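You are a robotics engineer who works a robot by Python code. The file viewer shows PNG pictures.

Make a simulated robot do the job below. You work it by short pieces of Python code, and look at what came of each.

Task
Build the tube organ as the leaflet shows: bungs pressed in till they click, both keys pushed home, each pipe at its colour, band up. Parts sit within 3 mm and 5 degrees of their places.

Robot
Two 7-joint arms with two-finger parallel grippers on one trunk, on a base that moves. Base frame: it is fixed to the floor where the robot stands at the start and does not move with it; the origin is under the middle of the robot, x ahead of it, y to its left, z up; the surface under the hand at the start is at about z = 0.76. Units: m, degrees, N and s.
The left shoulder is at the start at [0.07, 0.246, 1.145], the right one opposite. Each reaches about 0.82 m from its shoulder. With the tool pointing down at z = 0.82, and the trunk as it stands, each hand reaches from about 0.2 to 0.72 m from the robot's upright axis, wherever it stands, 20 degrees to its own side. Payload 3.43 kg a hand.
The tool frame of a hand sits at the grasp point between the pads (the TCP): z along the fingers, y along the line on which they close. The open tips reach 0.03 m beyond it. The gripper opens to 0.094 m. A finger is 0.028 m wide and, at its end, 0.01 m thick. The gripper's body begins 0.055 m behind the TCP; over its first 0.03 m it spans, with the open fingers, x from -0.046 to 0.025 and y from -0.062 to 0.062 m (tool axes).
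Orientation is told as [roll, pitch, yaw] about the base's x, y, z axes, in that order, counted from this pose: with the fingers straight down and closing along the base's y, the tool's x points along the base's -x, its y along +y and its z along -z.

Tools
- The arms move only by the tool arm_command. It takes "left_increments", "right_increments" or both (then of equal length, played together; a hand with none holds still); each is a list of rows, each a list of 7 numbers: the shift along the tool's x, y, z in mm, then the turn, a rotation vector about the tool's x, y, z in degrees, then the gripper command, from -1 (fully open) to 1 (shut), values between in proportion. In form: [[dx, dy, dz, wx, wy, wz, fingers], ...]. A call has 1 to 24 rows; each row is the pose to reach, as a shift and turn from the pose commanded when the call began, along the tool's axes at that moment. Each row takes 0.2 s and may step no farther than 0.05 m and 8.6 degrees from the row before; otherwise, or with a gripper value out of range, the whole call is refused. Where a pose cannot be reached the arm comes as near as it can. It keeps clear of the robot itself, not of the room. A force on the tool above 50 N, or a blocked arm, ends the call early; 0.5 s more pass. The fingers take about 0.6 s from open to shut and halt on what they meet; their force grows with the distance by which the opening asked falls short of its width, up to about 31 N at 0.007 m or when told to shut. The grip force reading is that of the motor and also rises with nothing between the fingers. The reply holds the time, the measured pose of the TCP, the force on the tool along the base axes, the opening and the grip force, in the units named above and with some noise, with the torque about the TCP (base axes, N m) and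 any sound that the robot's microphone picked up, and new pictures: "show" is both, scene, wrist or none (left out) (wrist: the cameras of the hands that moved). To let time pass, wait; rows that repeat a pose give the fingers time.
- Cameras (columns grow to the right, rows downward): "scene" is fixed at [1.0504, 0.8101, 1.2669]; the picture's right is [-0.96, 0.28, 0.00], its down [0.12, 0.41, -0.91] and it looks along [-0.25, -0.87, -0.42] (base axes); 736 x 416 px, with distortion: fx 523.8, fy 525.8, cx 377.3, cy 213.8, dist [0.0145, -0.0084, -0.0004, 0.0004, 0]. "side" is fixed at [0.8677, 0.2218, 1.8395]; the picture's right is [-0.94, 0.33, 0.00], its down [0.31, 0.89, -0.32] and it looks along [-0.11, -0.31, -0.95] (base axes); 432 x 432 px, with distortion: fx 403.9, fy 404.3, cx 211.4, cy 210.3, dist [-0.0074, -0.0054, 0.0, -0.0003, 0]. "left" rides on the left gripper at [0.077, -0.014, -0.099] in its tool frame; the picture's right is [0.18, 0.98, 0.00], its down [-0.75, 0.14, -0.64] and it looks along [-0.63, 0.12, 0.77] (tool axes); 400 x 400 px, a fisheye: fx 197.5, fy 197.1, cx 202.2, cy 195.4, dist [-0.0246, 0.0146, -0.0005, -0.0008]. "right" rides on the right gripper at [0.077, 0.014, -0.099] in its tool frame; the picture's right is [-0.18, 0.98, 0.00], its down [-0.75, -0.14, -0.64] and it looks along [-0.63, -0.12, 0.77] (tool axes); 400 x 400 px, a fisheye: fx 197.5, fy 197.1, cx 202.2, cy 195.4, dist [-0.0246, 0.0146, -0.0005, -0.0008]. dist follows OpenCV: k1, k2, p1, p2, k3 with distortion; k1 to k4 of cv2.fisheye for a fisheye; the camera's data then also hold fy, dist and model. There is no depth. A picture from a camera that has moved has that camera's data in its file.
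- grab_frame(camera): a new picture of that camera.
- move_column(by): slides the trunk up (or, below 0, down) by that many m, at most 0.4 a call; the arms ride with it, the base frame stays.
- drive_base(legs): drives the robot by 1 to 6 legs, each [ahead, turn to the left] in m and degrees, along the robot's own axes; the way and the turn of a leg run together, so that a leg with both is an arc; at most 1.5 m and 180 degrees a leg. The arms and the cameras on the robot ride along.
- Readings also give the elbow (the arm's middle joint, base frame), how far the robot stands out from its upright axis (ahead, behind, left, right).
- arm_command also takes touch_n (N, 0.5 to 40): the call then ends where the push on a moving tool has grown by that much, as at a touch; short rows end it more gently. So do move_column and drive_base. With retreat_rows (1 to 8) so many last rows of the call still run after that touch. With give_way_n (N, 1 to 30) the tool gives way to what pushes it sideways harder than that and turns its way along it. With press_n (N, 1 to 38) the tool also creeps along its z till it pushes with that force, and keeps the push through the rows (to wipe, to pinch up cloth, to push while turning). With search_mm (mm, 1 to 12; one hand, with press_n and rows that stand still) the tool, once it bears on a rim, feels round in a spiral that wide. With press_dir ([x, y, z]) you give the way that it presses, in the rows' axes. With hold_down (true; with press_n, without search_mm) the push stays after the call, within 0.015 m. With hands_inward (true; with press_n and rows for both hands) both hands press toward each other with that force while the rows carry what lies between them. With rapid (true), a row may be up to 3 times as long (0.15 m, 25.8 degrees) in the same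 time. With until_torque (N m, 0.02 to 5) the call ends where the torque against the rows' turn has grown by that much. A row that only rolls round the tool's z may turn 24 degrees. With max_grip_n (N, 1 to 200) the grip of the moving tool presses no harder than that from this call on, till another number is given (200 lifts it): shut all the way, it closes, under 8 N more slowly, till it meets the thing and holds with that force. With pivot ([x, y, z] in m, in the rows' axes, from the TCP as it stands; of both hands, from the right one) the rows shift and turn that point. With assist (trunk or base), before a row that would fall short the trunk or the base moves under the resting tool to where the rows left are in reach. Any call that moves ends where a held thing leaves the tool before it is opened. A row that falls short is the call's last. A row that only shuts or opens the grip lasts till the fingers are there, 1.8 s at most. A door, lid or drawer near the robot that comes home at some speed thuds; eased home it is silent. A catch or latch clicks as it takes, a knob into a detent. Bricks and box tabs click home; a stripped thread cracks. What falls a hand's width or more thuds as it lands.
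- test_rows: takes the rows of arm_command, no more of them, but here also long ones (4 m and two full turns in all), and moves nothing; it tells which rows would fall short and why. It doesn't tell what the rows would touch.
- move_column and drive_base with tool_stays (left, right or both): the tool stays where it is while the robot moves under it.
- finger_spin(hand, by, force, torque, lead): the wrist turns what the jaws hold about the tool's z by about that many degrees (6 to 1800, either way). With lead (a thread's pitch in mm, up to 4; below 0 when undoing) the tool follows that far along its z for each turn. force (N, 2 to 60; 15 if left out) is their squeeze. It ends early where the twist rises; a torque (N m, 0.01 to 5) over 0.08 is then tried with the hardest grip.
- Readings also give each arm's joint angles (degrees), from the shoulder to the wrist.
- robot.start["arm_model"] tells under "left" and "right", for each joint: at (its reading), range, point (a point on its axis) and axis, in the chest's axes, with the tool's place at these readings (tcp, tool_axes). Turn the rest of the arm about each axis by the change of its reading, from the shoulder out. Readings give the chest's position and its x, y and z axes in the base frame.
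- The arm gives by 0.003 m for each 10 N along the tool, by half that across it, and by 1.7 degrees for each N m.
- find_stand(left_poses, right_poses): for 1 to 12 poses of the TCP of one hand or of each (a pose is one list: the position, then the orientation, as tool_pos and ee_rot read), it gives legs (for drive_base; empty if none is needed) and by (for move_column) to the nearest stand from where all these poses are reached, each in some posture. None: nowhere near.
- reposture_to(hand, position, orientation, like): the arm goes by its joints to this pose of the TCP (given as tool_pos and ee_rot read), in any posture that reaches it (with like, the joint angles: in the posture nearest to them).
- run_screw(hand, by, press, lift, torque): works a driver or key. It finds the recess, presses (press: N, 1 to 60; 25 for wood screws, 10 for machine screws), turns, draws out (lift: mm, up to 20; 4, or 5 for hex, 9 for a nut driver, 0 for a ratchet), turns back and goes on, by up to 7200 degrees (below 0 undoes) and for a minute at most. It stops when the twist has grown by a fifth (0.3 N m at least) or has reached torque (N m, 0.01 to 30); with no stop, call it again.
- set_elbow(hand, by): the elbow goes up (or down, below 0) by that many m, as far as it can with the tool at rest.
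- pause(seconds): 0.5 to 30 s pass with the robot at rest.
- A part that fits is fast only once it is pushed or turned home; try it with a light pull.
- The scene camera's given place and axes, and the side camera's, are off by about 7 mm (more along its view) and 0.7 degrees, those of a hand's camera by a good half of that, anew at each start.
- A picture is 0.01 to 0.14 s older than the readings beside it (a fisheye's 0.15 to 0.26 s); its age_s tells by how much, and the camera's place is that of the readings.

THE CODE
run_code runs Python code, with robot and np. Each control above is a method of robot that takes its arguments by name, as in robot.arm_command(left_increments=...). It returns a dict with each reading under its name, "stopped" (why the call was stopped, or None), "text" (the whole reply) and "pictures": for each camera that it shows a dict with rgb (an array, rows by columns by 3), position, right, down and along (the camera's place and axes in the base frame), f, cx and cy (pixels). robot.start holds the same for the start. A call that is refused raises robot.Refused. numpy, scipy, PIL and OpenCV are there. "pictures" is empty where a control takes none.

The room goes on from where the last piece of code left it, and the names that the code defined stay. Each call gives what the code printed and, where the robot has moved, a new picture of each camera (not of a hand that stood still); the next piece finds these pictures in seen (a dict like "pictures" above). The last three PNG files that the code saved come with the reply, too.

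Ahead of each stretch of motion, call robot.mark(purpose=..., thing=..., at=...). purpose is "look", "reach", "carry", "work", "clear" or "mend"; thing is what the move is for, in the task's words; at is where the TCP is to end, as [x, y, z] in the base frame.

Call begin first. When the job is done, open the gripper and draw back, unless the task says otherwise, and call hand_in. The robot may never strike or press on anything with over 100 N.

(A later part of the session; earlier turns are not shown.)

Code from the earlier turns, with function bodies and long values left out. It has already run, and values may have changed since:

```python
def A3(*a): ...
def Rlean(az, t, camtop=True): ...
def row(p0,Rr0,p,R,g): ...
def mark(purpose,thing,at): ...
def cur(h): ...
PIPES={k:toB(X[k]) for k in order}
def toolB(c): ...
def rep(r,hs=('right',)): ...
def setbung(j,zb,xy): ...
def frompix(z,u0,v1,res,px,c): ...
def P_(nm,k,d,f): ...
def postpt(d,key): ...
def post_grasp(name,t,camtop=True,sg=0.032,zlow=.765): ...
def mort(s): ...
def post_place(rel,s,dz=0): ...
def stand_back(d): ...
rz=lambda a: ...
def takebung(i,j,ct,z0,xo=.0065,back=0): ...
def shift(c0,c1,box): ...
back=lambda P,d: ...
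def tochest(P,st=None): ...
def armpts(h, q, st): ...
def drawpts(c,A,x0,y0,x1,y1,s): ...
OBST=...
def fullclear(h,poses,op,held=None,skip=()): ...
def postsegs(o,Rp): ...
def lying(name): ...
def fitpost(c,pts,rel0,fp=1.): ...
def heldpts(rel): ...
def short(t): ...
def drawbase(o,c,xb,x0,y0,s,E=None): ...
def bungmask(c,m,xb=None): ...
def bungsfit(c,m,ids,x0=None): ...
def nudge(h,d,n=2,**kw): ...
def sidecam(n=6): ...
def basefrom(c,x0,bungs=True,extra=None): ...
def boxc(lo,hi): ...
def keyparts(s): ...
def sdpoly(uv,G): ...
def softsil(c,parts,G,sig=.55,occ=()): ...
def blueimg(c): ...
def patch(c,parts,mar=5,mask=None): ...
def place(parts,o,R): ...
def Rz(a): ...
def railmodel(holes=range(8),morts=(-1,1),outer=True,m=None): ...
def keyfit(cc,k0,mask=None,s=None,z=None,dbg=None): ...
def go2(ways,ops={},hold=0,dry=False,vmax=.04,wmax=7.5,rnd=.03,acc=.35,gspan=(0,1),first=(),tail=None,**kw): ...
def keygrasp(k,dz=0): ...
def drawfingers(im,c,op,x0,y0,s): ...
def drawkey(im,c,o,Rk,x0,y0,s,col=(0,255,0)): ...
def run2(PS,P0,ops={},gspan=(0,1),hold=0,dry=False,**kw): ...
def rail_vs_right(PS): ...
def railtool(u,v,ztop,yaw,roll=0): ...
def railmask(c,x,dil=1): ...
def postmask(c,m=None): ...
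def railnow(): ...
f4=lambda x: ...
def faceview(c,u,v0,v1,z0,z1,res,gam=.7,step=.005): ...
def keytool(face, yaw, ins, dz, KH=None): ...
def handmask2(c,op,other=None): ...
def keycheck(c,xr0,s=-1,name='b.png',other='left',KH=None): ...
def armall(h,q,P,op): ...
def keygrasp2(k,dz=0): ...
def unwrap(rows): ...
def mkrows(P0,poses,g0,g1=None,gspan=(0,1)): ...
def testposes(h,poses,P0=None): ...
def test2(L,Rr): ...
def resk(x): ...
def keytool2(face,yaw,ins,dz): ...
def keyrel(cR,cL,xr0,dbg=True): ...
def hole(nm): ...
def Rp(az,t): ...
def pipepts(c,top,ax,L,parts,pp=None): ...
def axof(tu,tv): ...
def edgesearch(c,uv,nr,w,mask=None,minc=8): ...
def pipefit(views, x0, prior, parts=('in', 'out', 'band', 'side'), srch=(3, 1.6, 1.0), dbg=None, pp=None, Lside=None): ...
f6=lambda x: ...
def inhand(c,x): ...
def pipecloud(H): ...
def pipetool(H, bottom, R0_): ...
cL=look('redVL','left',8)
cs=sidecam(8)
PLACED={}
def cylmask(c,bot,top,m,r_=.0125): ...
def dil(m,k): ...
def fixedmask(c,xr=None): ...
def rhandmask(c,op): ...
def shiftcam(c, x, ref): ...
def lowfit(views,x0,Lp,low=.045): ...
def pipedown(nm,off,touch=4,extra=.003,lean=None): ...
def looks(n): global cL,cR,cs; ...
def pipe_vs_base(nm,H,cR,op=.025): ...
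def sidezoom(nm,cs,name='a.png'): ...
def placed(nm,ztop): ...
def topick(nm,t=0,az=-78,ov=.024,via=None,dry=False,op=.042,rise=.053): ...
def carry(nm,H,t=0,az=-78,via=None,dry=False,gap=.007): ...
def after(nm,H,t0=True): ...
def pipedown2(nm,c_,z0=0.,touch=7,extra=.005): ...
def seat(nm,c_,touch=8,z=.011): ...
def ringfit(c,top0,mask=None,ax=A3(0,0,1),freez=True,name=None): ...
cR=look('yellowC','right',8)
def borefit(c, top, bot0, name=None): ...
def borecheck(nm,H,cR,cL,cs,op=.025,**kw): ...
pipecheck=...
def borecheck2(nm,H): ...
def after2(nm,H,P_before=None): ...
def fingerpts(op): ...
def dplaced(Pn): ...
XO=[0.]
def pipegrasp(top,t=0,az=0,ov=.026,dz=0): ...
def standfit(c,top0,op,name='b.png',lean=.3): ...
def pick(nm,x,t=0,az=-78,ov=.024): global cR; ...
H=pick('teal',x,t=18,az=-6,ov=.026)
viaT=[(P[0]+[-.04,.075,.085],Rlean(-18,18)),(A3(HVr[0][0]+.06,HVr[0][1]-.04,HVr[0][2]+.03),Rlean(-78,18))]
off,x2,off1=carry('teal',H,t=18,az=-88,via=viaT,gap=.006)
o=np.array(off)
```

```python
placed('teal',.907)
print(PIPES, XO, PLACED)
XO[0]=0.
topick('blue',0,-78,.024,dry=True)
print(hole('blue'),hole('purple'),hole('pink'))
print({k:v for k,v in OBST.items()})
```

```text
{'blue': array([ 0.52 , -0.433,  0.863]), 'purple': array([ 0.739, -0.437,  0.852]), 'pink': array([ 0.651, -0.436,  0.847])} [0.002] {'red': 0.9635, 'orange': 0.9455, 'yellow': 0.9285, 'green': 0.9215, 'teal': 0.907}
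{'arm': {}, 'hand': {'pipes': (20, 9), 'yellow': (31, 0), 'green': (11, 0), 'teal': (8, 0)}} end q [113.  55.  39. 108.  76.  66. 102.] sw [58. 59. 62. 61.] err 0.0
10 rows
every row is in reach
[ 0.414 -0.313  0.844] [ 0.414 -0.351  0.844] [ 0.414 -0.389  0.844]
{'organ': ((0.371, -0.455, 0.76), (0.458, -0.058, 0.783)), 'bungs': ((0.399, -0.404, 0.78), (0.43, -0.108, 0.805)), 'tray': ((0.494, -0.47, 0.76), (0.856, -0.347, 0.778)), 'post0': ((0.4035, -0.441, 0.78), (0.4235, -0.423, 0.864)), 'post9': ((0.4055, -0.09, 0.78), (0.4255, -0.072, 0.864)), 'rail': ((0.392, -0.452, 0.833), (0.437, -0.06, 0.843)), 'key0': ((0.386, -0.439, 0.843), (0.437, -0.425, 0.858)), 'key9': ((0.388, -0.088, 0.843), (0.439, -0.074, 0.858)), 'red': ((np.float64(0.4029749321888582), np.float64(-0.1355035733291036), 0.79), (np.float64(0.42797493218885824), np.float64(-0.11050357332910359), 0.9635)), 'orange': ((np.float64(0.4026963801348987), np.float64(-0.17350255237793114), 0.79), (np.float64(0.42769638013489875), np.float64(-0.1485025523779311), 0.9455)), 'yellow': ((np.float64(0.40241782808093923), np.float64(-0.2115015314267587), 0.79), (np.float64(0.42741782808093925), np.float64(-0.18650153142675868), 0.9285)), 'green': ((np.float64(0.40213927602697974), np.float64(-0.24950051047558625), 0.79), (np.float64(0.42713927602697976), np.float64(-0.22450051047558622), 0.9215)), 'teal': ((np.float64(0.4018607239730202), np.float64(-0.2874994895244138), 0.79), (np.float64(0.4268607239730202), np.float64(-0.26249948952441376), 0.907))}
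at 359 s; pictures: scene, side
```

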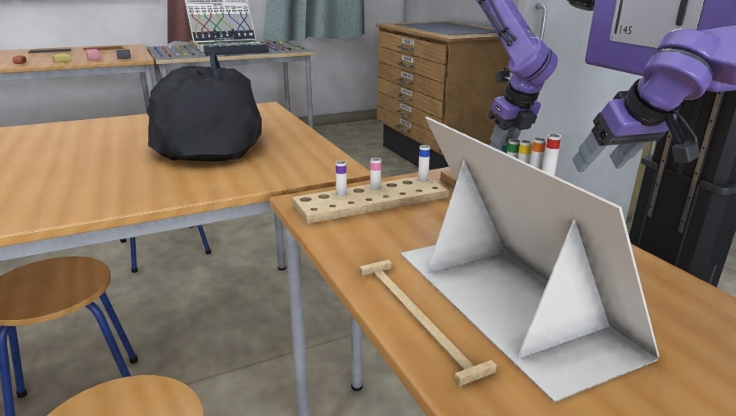

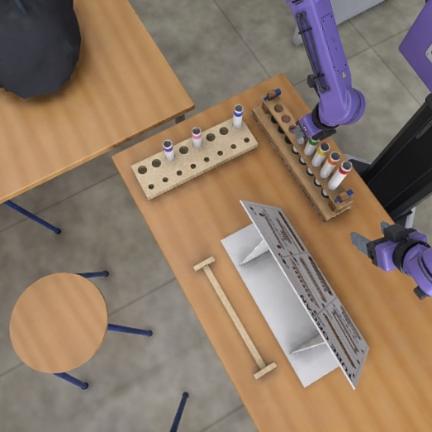

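```python
x=topick('blue',0,-78,.024)
x_=standfit(cR,PIPES['blue']+[0,0,.001],.042); print(f6(x_))
```

```text
{'arm': {}, 'hand': {'pipes': (20, 9), 'yellow': (31, 0), 'green': (11, 0), 'teal': (8, 0)}} end q [113.  55.  39. 108.  76.  66. 102.] sw [58. 59. 62. 61.] err 0.0
10 rows
t 361.9 stopped - {'right_mean force': [0.4, -0.3, -0.5]} chest z 1.2296
   right uvz [ 520.6 -432.8  905.8] F [ 0.3  1.4 -0.5] T [-0.02 -0.03 -0.03] op 0.042 gf 0.1 q [112, 55, 40, 108, 76, 67, 102] sw 62
      cam-pose [ 521.4 -435.1  906. ] off aim [ 1.5 -2.3 -0.5] [0.3  0.01 0.14]
pipe [ 521.34 -433.14  863.75   -0.02    0.01   83.55] {'in': (36, 0.2), 'out': (10, 0.61), 'b0': (12, 0.25), 'b1': (13, 0.09), 'side': (47, 0.22)} from hand [ -0.09   1.96 -42.25]
pipe [ 521.35 -432.94  863.27   -0.03    0.02   84.55] {'in': (36, 0.2), 'out': (10, 0.51), 'b0': (12, 0.25), 'b1': (13, 0.11), 'side': (48, 0.24)} from hand [ -0.08   2.16 -42.73]
[ 521.35 -432.94  863.27   -0.03    0.02   84.55]
at 362 s; pictures: scene, right, side, a.png, b.png
```

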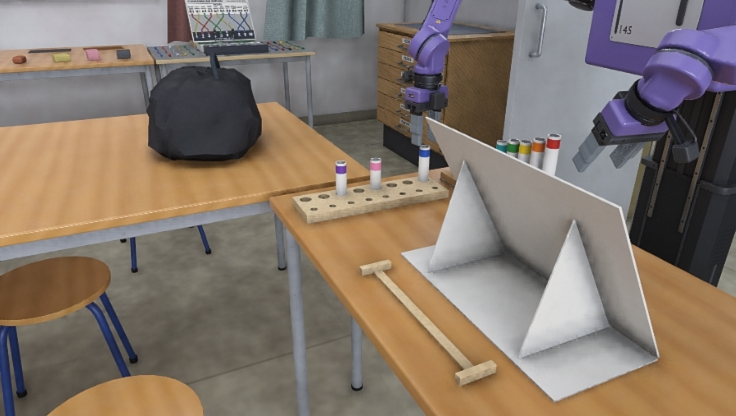

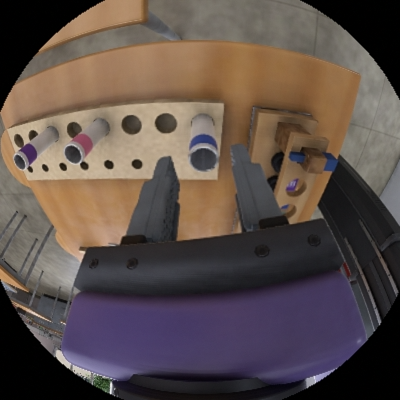

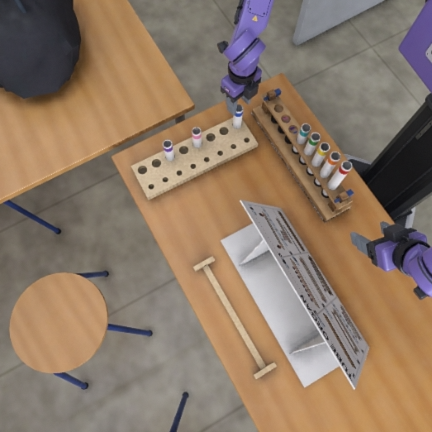

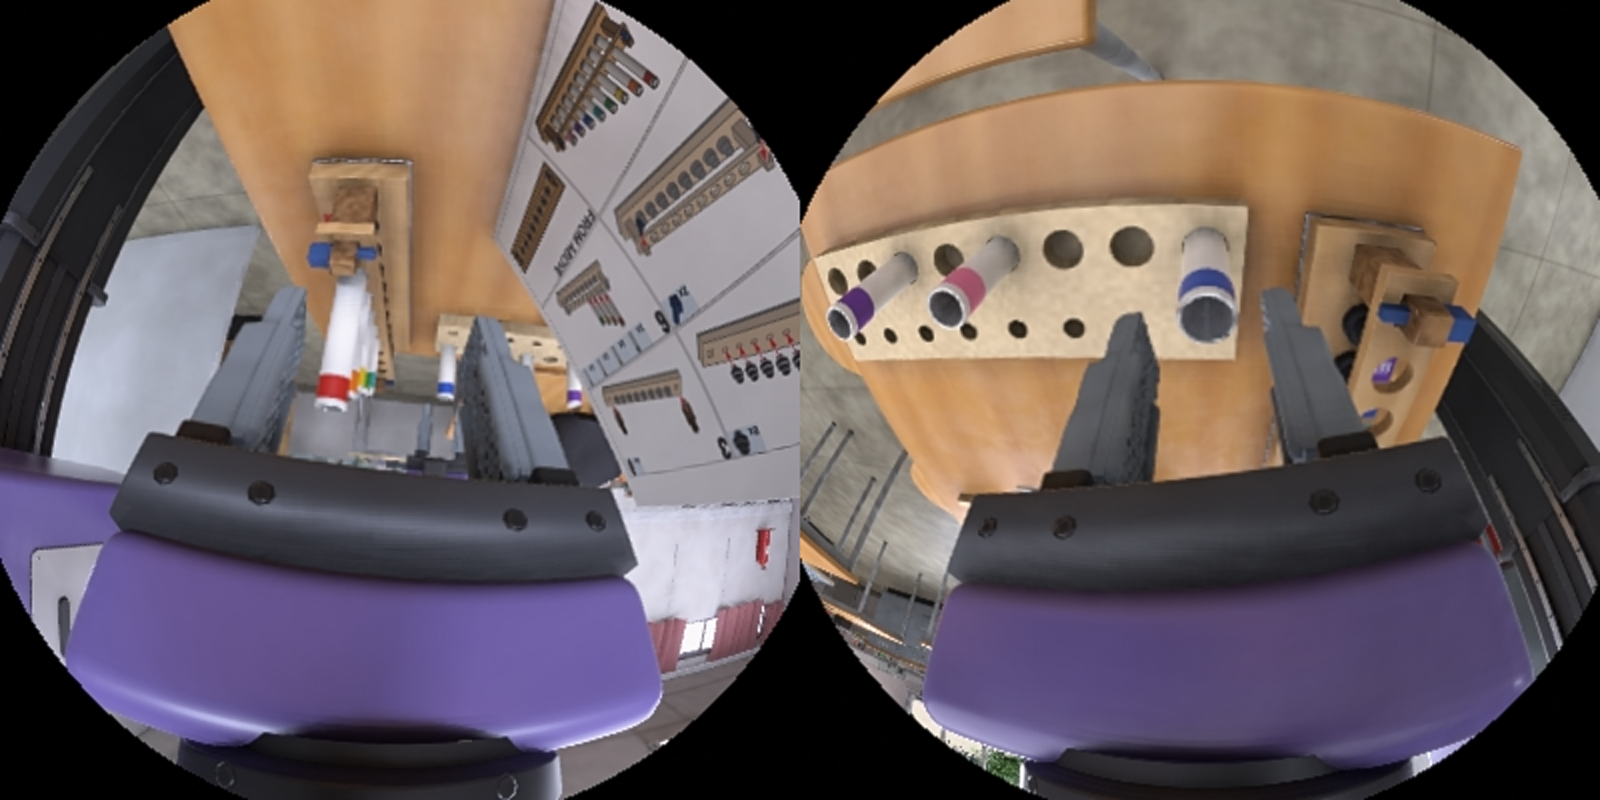

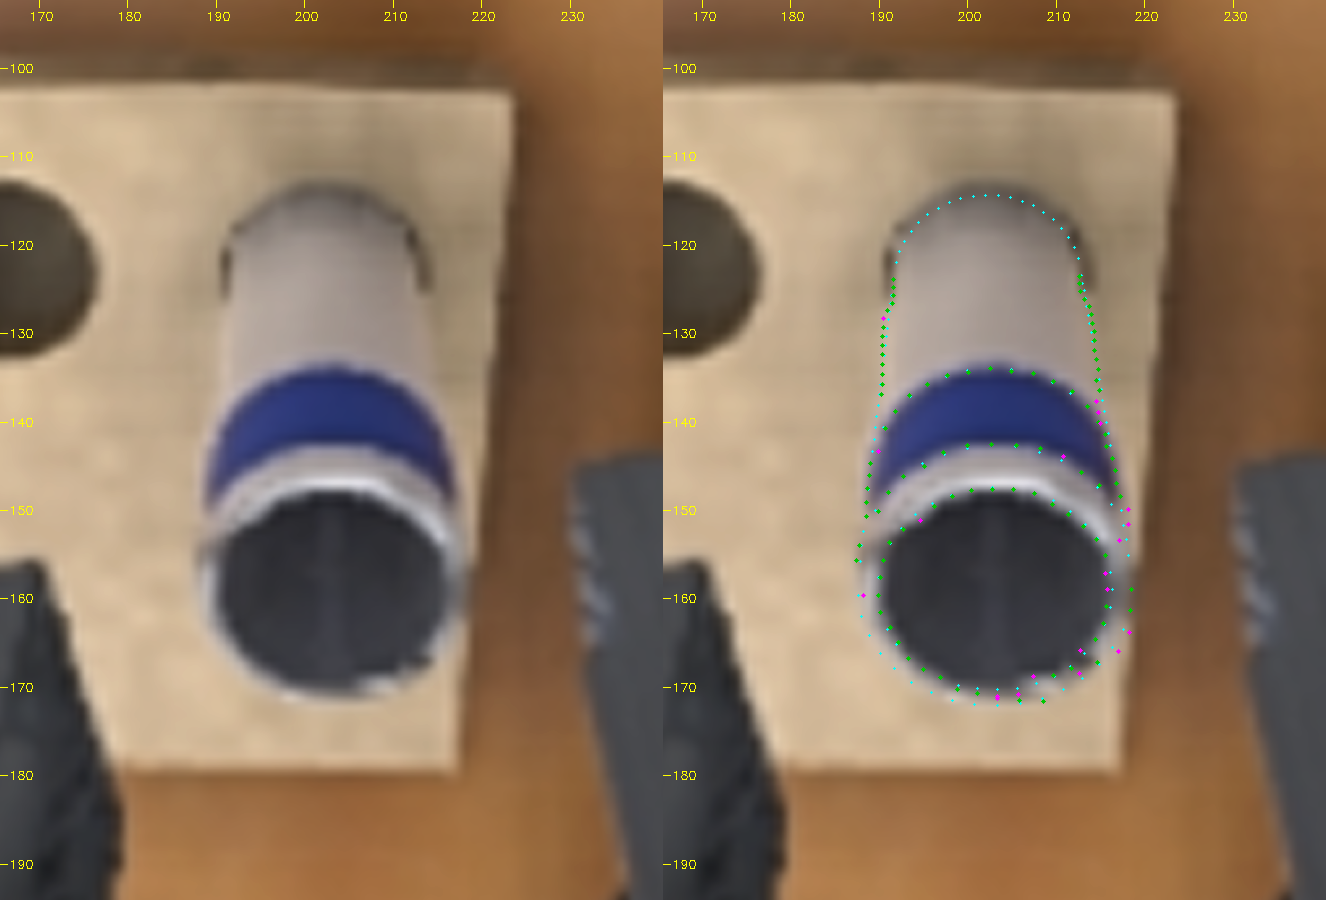

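```python
H=pick('blue',x_,0,-78,.024)
P=cur('right'); print(f4(P[0]))
HVr=pipetool(H,hole('blue')+[0,0,.006],Rlean(-78,0,True)); print(f4(HVr[0]))
viaB=[(A3(P[0][0]-.012,P[0][1]+.035,HVr[0][2]+.02),P[1]),(A3(HVr[0][0]+.04,HVr[0][1]-.03,HVr[0][2]+.026),HVr[1])]
carry('blue',H,0,-78,via=viaB,dry=True,gap=.006)
```

```text
t 364.0 stopped - {'right_mean force': [0.1, -0.1, -0.2]} chest z 1.2296
   right uvz [ 520.4 -429.1  871.1] F [-0.  -0.8  0.3] T [ 0.03 -0.    0.  ] op 0.0236 gf 31.0 q [107, 52, 41, 105, 74, 62, 105] sw 60
      cam-pose [ 521.6 -430.6  870.8] off aim [ 0.2  2.4 -0.5] [-0.25 -0.01 -0.01]
pipe [ 522.03 -431.17  864.67    0.06    0.27   84.27] {'in': (16, 0.43), 'out': (1, 0.82), 'b0': (7, 0.07), 'b1': (10, 0.22), 'side': (22, 0.32)} from hand [ 0.46 -0.61 -6.08]
in hand [ 0.67 -0.33  6.08] [-0.    -0.001 -1.   ] L 0.1037
[ 521.57 -430.56  870.75]
[ 413.62 -312.42  959.46]
{'arm': {}, 'hand': {'teal': (24, 9)}, 'held': {'table': (25, 0), 'tray': (7, 0), 'rail': (7, 9), 'teal': (13, 8)}} end q [119.  51.  44. 135.  67.  73. 131.] sw [61. 65. 66. 66.] err 0.0
11 rows
every row is in reach
at 364 s; pictures: scene, right, side, c.png
```

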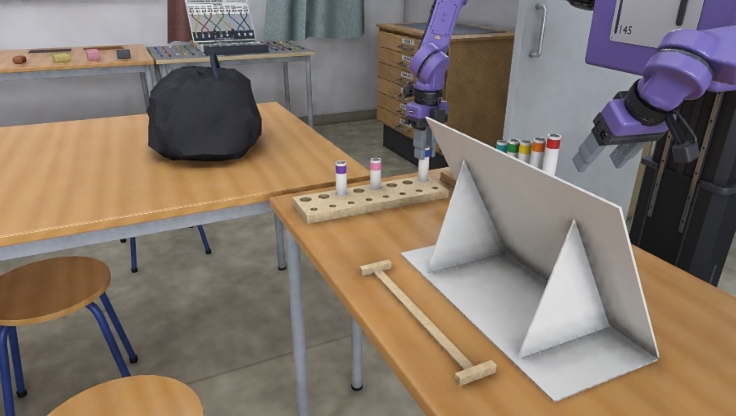

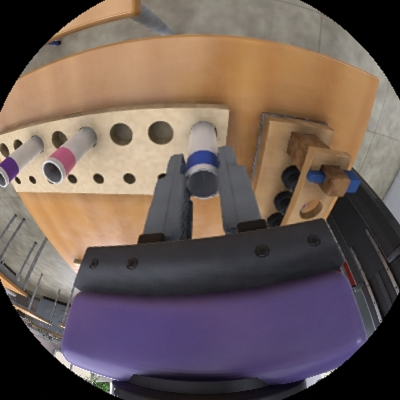

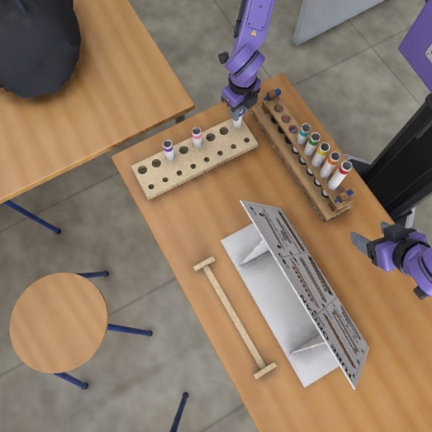

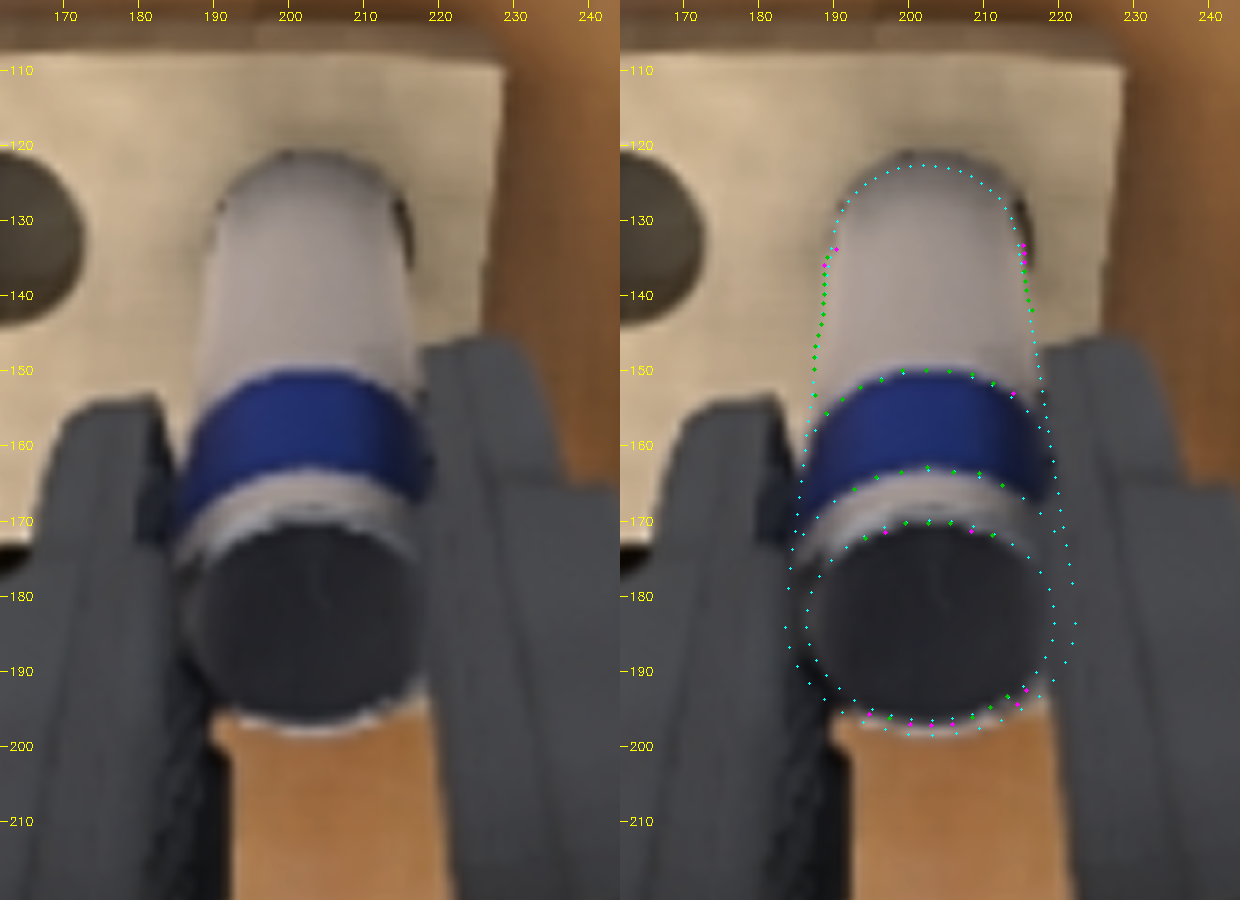

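```python
off,x2,off1=carry('blue',H,0,-78,via=viaB,gap=.006)
```

```text
{'arm': {}, 'hand': {'teal': (24, 9)}, 'held': {'table': (25, 0), 'tray': (7, 0), 'rail': (7, 9), 'teal': (13, 8)}} end q [119.  51.  44. 135.  67.  73. 131.] sw [61. 65. 66. 66.] err 0.0
11 rows
t 366.7 stopped - {'right_mean force': [0.5, 0.1, 0.1]} chest z 1.2296
   right uvz [ 411.2 -310.2  959.9] F [0.8 0.7 0.3] T [0.01 0.01 0.  ] op 0.0236 gf 30.8 q [119, 51, 44, 136, 67, 73, 132] sw 67
      cam-pose [ 411.4 -312.5  960. ] off aim [-2.2 -0.1  0.6] [ 0.29  0.1  -0.11]
  rail R [ 415.11 -254.52  842.18   -0.29] (116, 0.24)
  rail S [ 415.97 -254.56  843.7    -0.46] (59, 0.08)
  by the grip [-3.11 -1.03  8.08] lean [ 0.1  -0.29]
  right cam   [-3.36 -1.4   9.32] lean [ 0.25 -0.18] L 102.8
  all cams    [-3.42 -0.77  7.41] lean [ 0.21 -0.31] L 104.6 [(51, 0.22), (42, 0.07)]
at 367 s; pictures: scene, right, side, b.png, a.png
```

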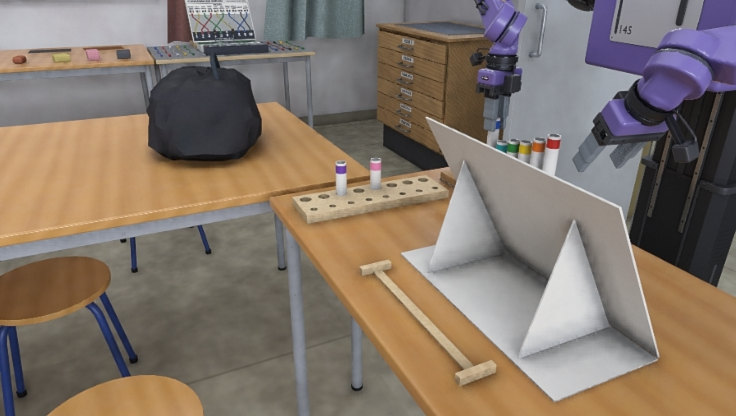

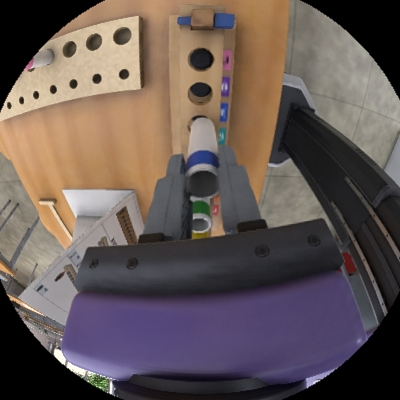

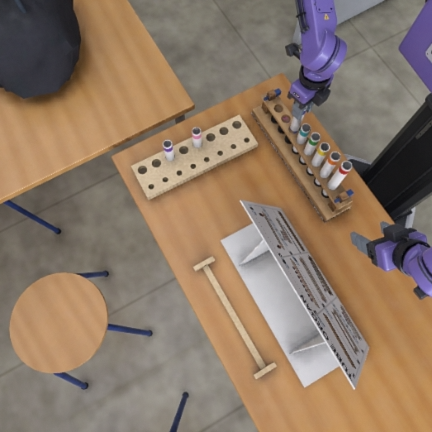

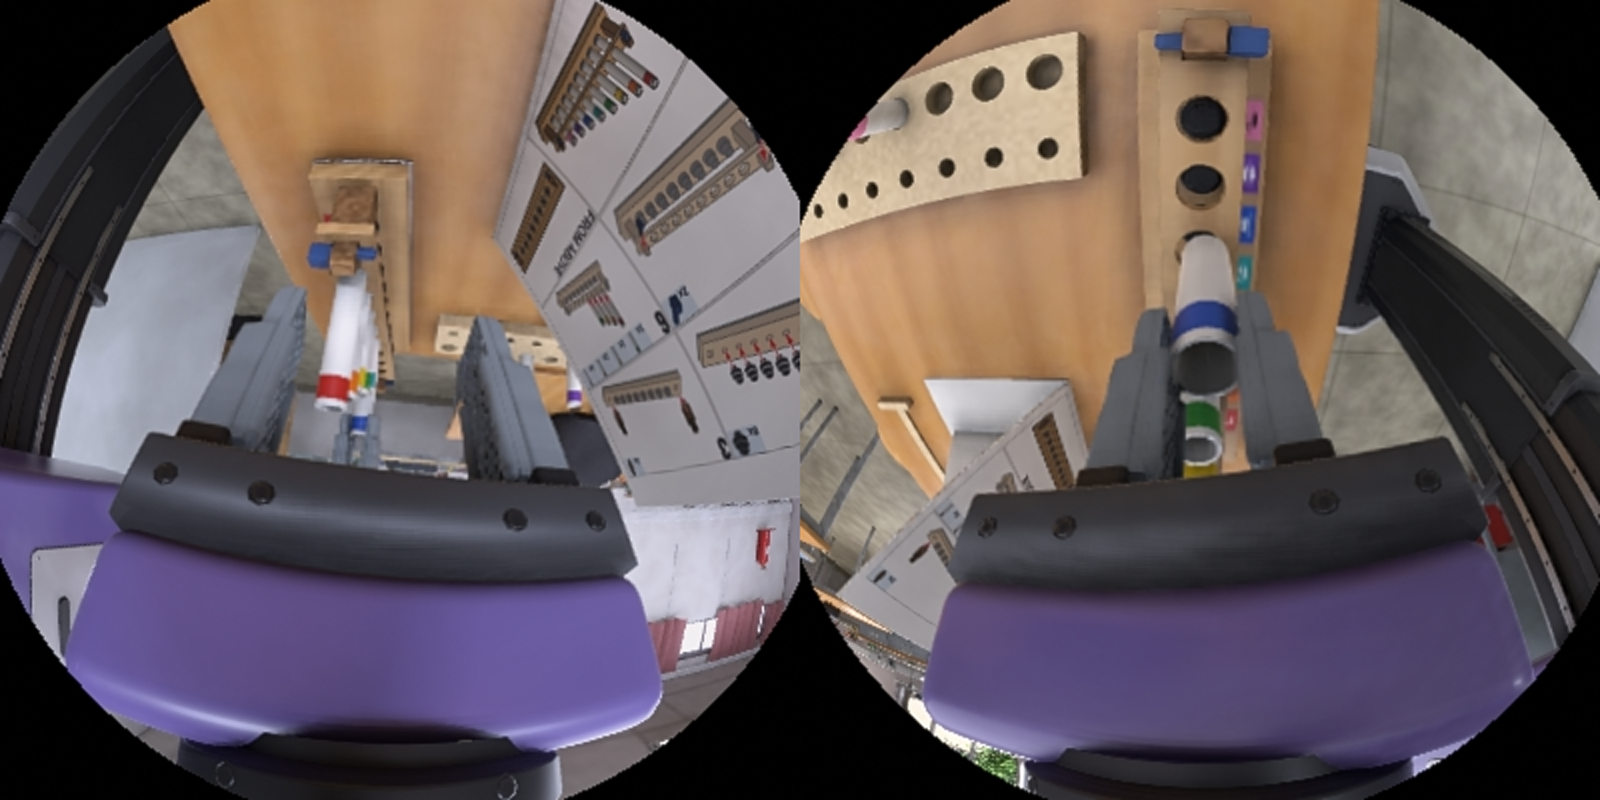

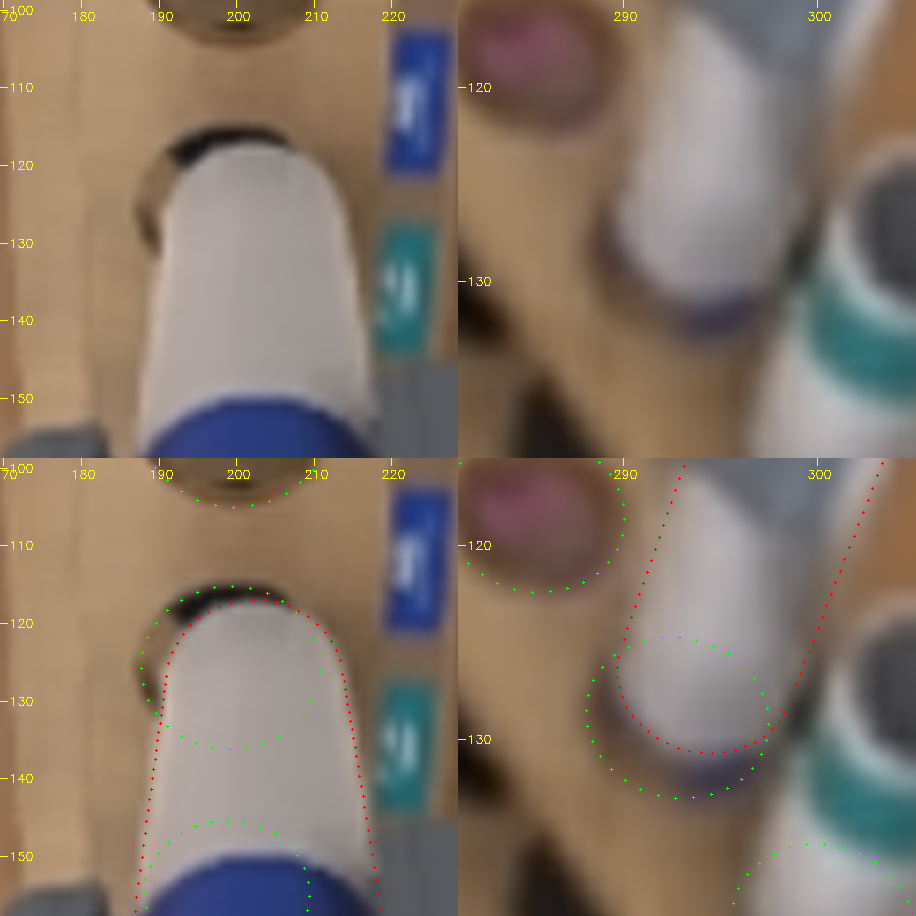

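```python
def nudge(nm,off,k=.85,left=.0022):
    P=cur('right'); c_=A3(-off[0]*k,-off[1]*k,0); dz=max(off[2]-left,0)
    mark('carry',nm+' pipe',P[0]+c_-[0,0,dz])
    rows=[row(P[0],P[1],P[0]+c_*a-[0,0,dz*b],P[1],1.) for a,b in ((.6,.35),(1,.8),(1,1))]
    r=robot.arm_command(right_increments=rows,show='none'); rep(r,('right',)); print('asked',f4(c_-[0,0,dz]),'travel',f4(cur('right')[0]-P[0]))
    looks(nm+'N'); return pipecheck(nm,H,cR,cL,cs,Lp=.001,use=(1,0,1))
H['L']=.1042
off,x2,off1=nudge('blue',off)
```

```text
t 367.7 stopped - {} chest z 1.2296
   right uvz [ 414.9 -310.8  952.9] F [ 0.1 -0.6 -0.1] T [-0.03  0.    0.01] op 0.0236 gf 30.4 q [118, 50, 44, 134, 67, 72, 132] sw 66
asked [ 2.91  0.66 -5.21] travel [ 3.62 -0.59 -7.13]
  rail R [ 416.03 -255.47  842.72   -0.19] (109, 0.3)
  rail S [ 415.79 -254.7   843.7    -0.38] (50, 0.08)
  by the grip [-0.36 -0.57 -0.11] lean [ 0.02 -0.34]
  right cam   [-0.62 -0.37  0.81] lean [ 0.17 -0.57] L 103.8
  all cams    [-0.7  -0.48  1.55] lean [ 0.15 -0.58] L 103.2 [(49, 0.2), (39, 0.07)]
at 368 s; pictures: scene, right, side, a.png
```

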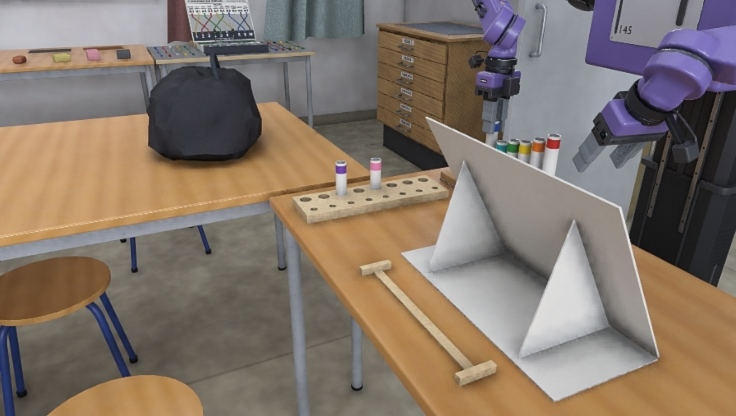

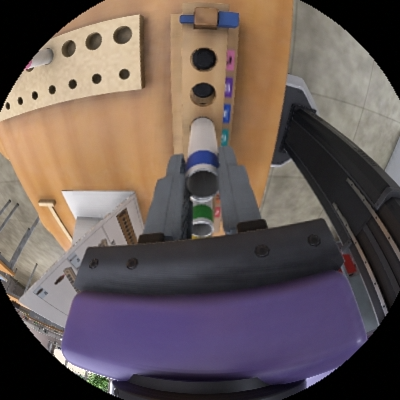

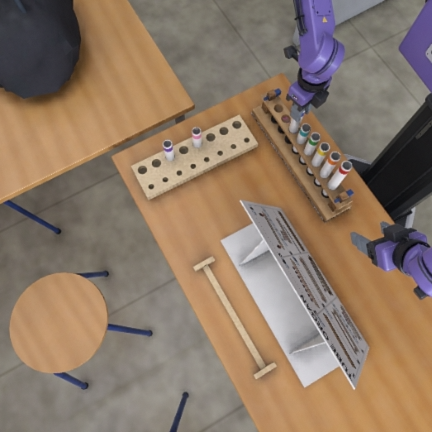

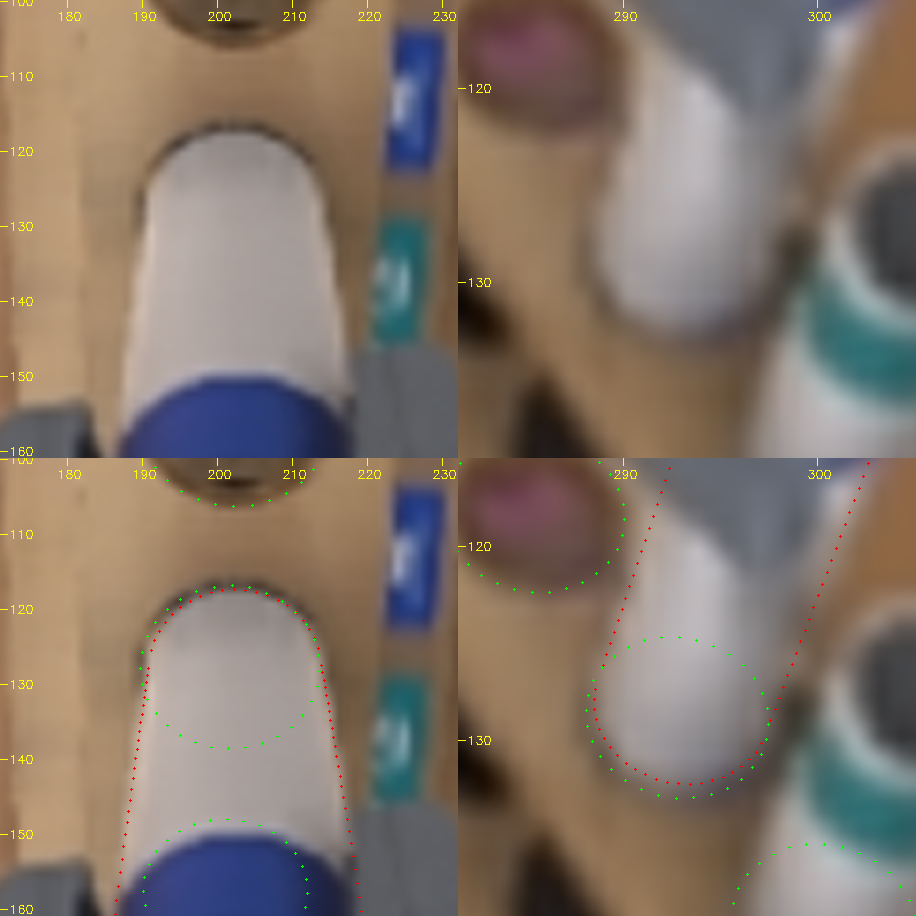

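```python
H['L']=.1037
r=pipedown('blue',np.array([-.0002,0.,.001]),touch=12,extra=.006)
res=after2('blue',H)
```

```text
t 369.6 stopped stopped in row 7 (right hand): the force on the tool changed by as much as was asked; the commanded pose now l {} chest z 1.2294
   right uvz [ 416.6 -311.7  951.5] F [ 0.4 -0.3  1. ] T [ 0.    0.08 -0.01] op 0.0236 gf 30.9 q [118, 51, 44, 134, 67, 72, 132] sw 66
travel [0.33 0.13 0.1 ] of 52.7 | left to go 52.8
t 370.1 stopped - {'right_mean force': [-0.2, -0.1, 1.2]} chest z 1.2296
   right uvz [ 416.6 -311.5  951.5] F [-0.5  0.3  0.3] T [ 0.    0.01 -0.03] op 0.0236 gf 30.9 q [118, 51, 44, 134, 67, 72, 132] sw 66
rail [ 414.7  -254.17  842.31   -0.15] lean [0.22 0.02] top-hole [  1.26  -2.33 105.15] at rail [ 0.87 -2.36] bottom [ 0.87 -2.36  1.45]
  rail R [ 414.7  -254.17  842.31   -0.15] (113, 0.32)
  rail S [ 415.85 -254.53  843.7    -0.35] (51, 0.09)
  by the grip [ 1.17 -1.46  0.94] lean [ 0.03 -0.37]
  right cam   [ 0.9  -1.32  1.4 ] lean [ 0.22 -0.51] L 103.6
  all cams    [ 0.85 -1.4   1.88] lean [ 0.21 -0.54] L 103.4 [(49, 0.2), (41, 0.07)]
at 370 s; pictures: scene, side, a.png
```

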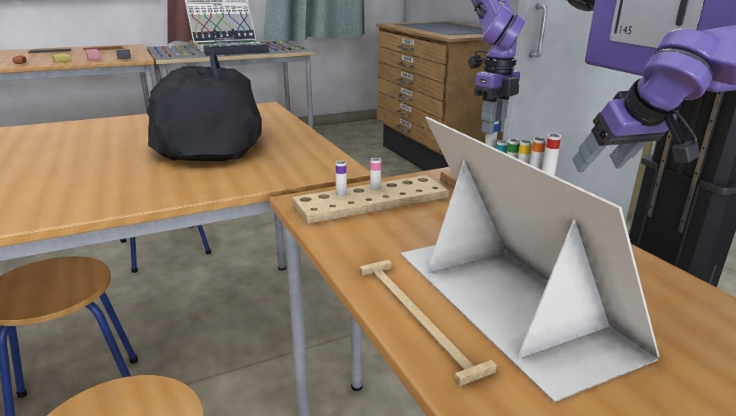

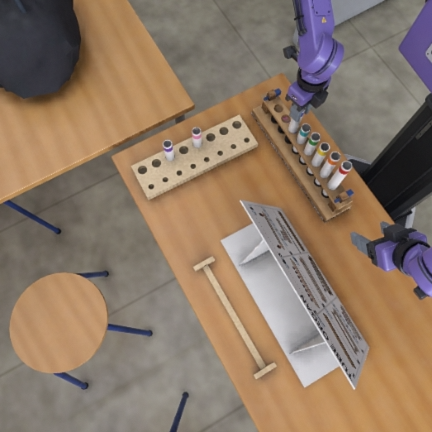

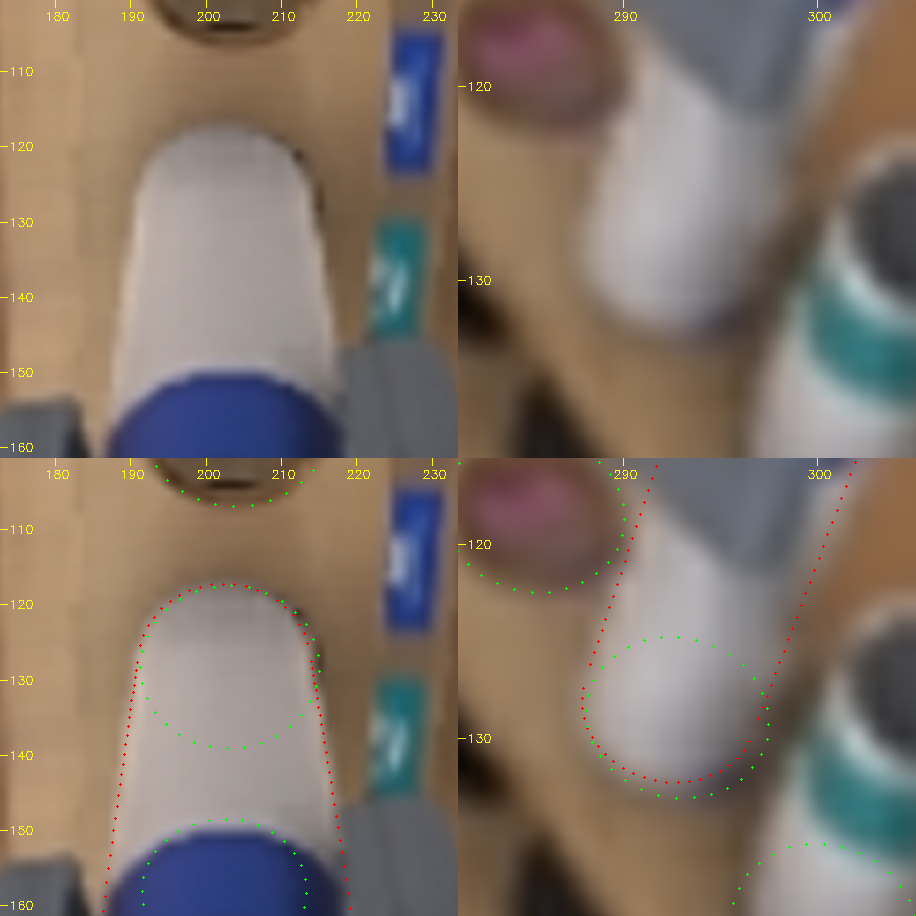

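```python
r=pipedown2('blue',[-.0009,.0010,0],touch=12,extra=.006)
res=after2('blue',H)
```

```text
t 372.0 stopped stopped in row 7 (right hand): the force on the tool changed by as much as was asked; the commanded pose now l {} chest z 1.2293
   right uvz [ 415.7 -310.1  951.9] F [-0.3  0.8  2.4] T [ 0.01 -0.   -0.01] op 0.0236 gf 30.5 q [118, 50, 45, 134, 67, 72, 132] sw 66
travel [-0.98 -0.13 -0.29] of 51.7 | left to go 51.4
t 372.5 stopped - {'right_mean force': [-0.2, 0.1, 0.6]} chest z 1.2296
   right uvz [ 415.4 -310.   951.9] F [-0.8  0.1 -0.1] T [0.   0.01 0.01] op 0.0236 gf 31.2 q [118, 50, 45, 134, 67, 72, 132] sw 66
rail [ 416.3  -255.88  844.52   -0.37] lean [0.12 0.52] top-hole [  0.21  -0.73 102.65] at rail [-0.   -1.65] bottom [-0.   -1.66 -1.05]
  rail R [ 416.3  -255.88  844.52   -0.37] (117, 0.28)
  rail S [ 415.75 -254.72  843.7    -0.3 ] (49, 0.08)
  by the grip [ 0.1  -0.45 -1.85] lean [ 0.01 -0.02]
  right cam   [ 0.14 -1.53 -1.05] lean [0.02 0.45] L 103.7
  all cams    [ 0.1  -2.   -0.11] lean [0.   0.47] L 103.2 [(49, 0.21), (42, 0.07)]
at 373 s; pictures: scene, side, a.png
```

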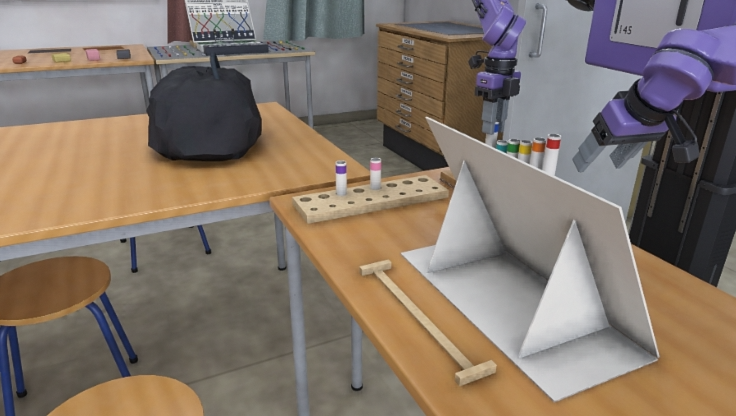

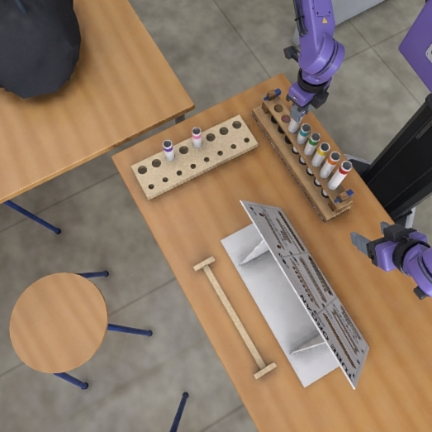

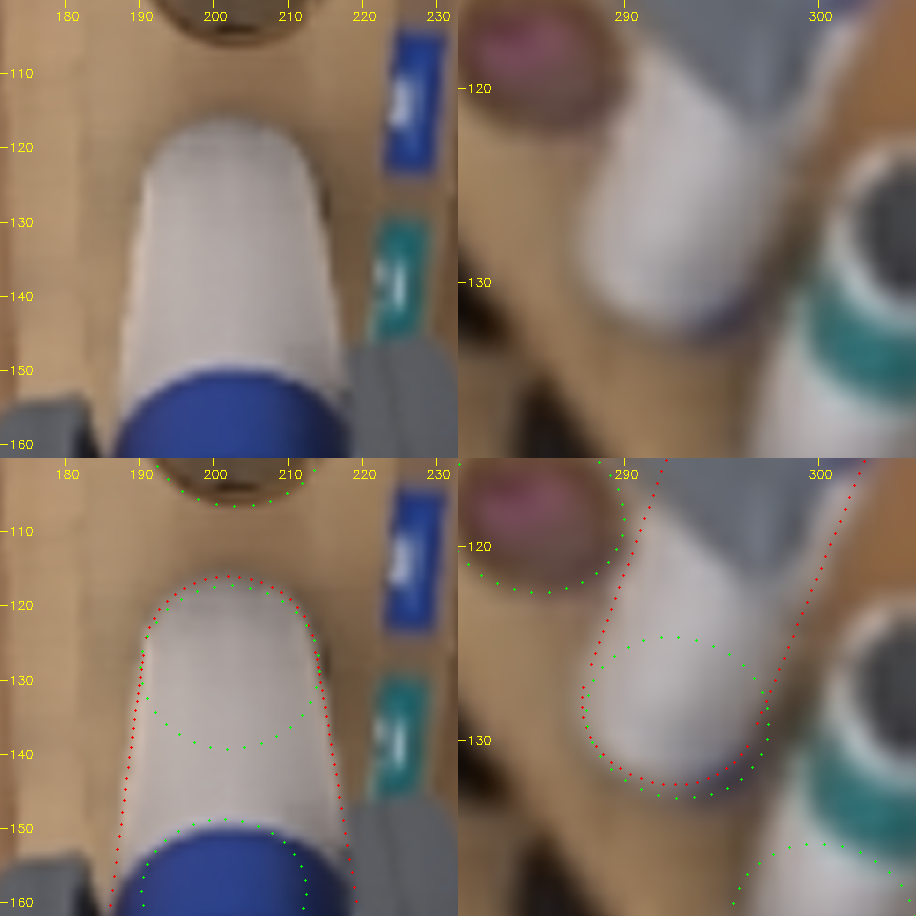

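```python
P=cur('right'); c_=A3(-.0001,.0016,0)
mark('mend','blue pipe',P[0]+c_+[0,0,.0015])
rows=[row(P[0],P[1],P[0]+c_*a+[0,0,z],P[1],1.) for a,z in ((0,.0022),(1,.0025),(1,.0015),(1,.0015))]
r=robot.arm_command(right_increments=rows,show='none'); rep(r,('right',))
looks('blueN2'); off,x2,off1=pipecheck('blue',H,cR,cL,cs,Lp=.0005,use=(1,0,1))
```

```text
t 373.4 stopped - {} chest z 1.2296
   right uvz [ 413.7 -309.1  953.2] F [-0.6 -0.3 -0.2] T [-0.01  0.03  0.  ] op 0.0236 gf 30.9 q [118, 50, 45, 134, 67, 72, 132] sw 66
  rail R [ 414.81 -254.71  844.4    -0.34] (116, 0.34)
  rail S [ 415.85 -254.68  843.7    -0.39] (53, 0.08)
  by the grip [ 0.13  0.69 -0.12] lean [-0.08 -0.11]
  right cam   [ 0.11 -0.37  0.8 ] lean [-0.02  0.33] L 103.7
  all cams    [ 0.04 -0.61  1.5 ] lean [-0.03  0.34] L 103.3 [(49, 0.19), (42, 0.11)]
at 373 s; pictures: scene, side, a.png
```

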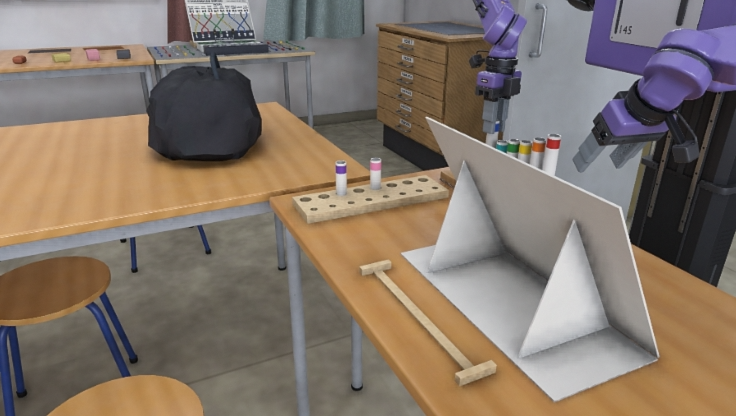

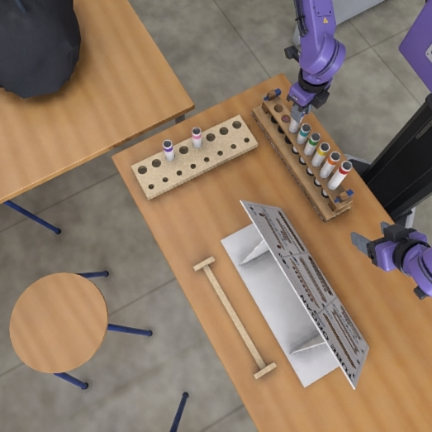

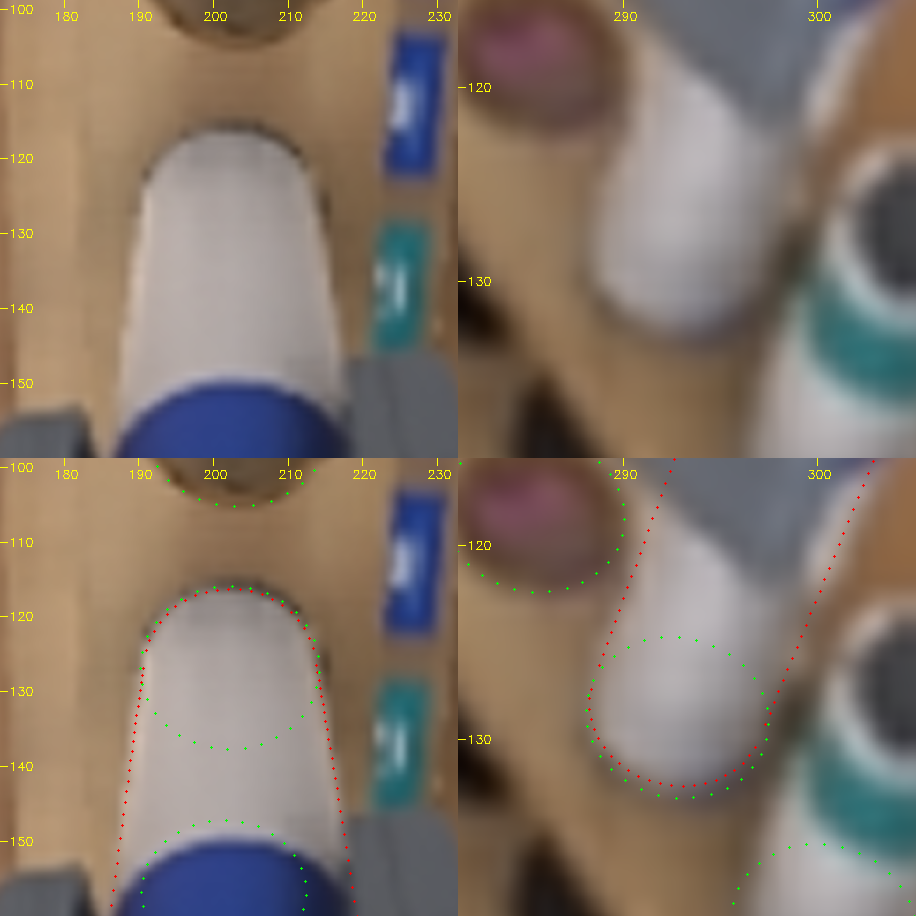

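```python
H=inhand(cR,np.r_[toolB(cR)[0]+toolB(cR)[1]@H['top'],x2[3],x2[4],.1037])
r=pipedown('blue',np.array([.0002,-.0005,.0013]),touch=12,extra=.006)
res=after2('blue',H)
```

```text
t 377.8 stopped stopped in row 19 (right hand): the force on the tool changed by as much as was asked; the commanded pose now  {} chest z 1.2294
   right uvz [ 414.7 -308.5  903.2] F [-1.1  0.6  1. ] T [-0.01  0.13  0.02] op 0.0236 gf 30.9 q [110, 47, 43, 130, 61, 66, 138] sw 65
travel [  0.09   0.47 -52.12] of 53.0 | left to go 0.9
t 378.3 stopped - {'right_mean force': [-0.4, -0.3, 0.3]} chest z 1.2296
   right uvz [ 414.5 -308.4  903.2] F [-1.  -1.   0.8] T [ 0.01  0.1  -0.01] op 0.0236 gf 31.5 q [110, 47, 43, 131, 60, 66, 138] sw 65
rail [ 414.24 -254.07  844.37   -0.27] lean [0.14 0.62] top-hole [-0.51  1.25 51.73] at rail [-0.63  0.69] bottom [ -0.75   0.12 -51.96]
at 378 s; pictures: scene, right, side, a.png
```

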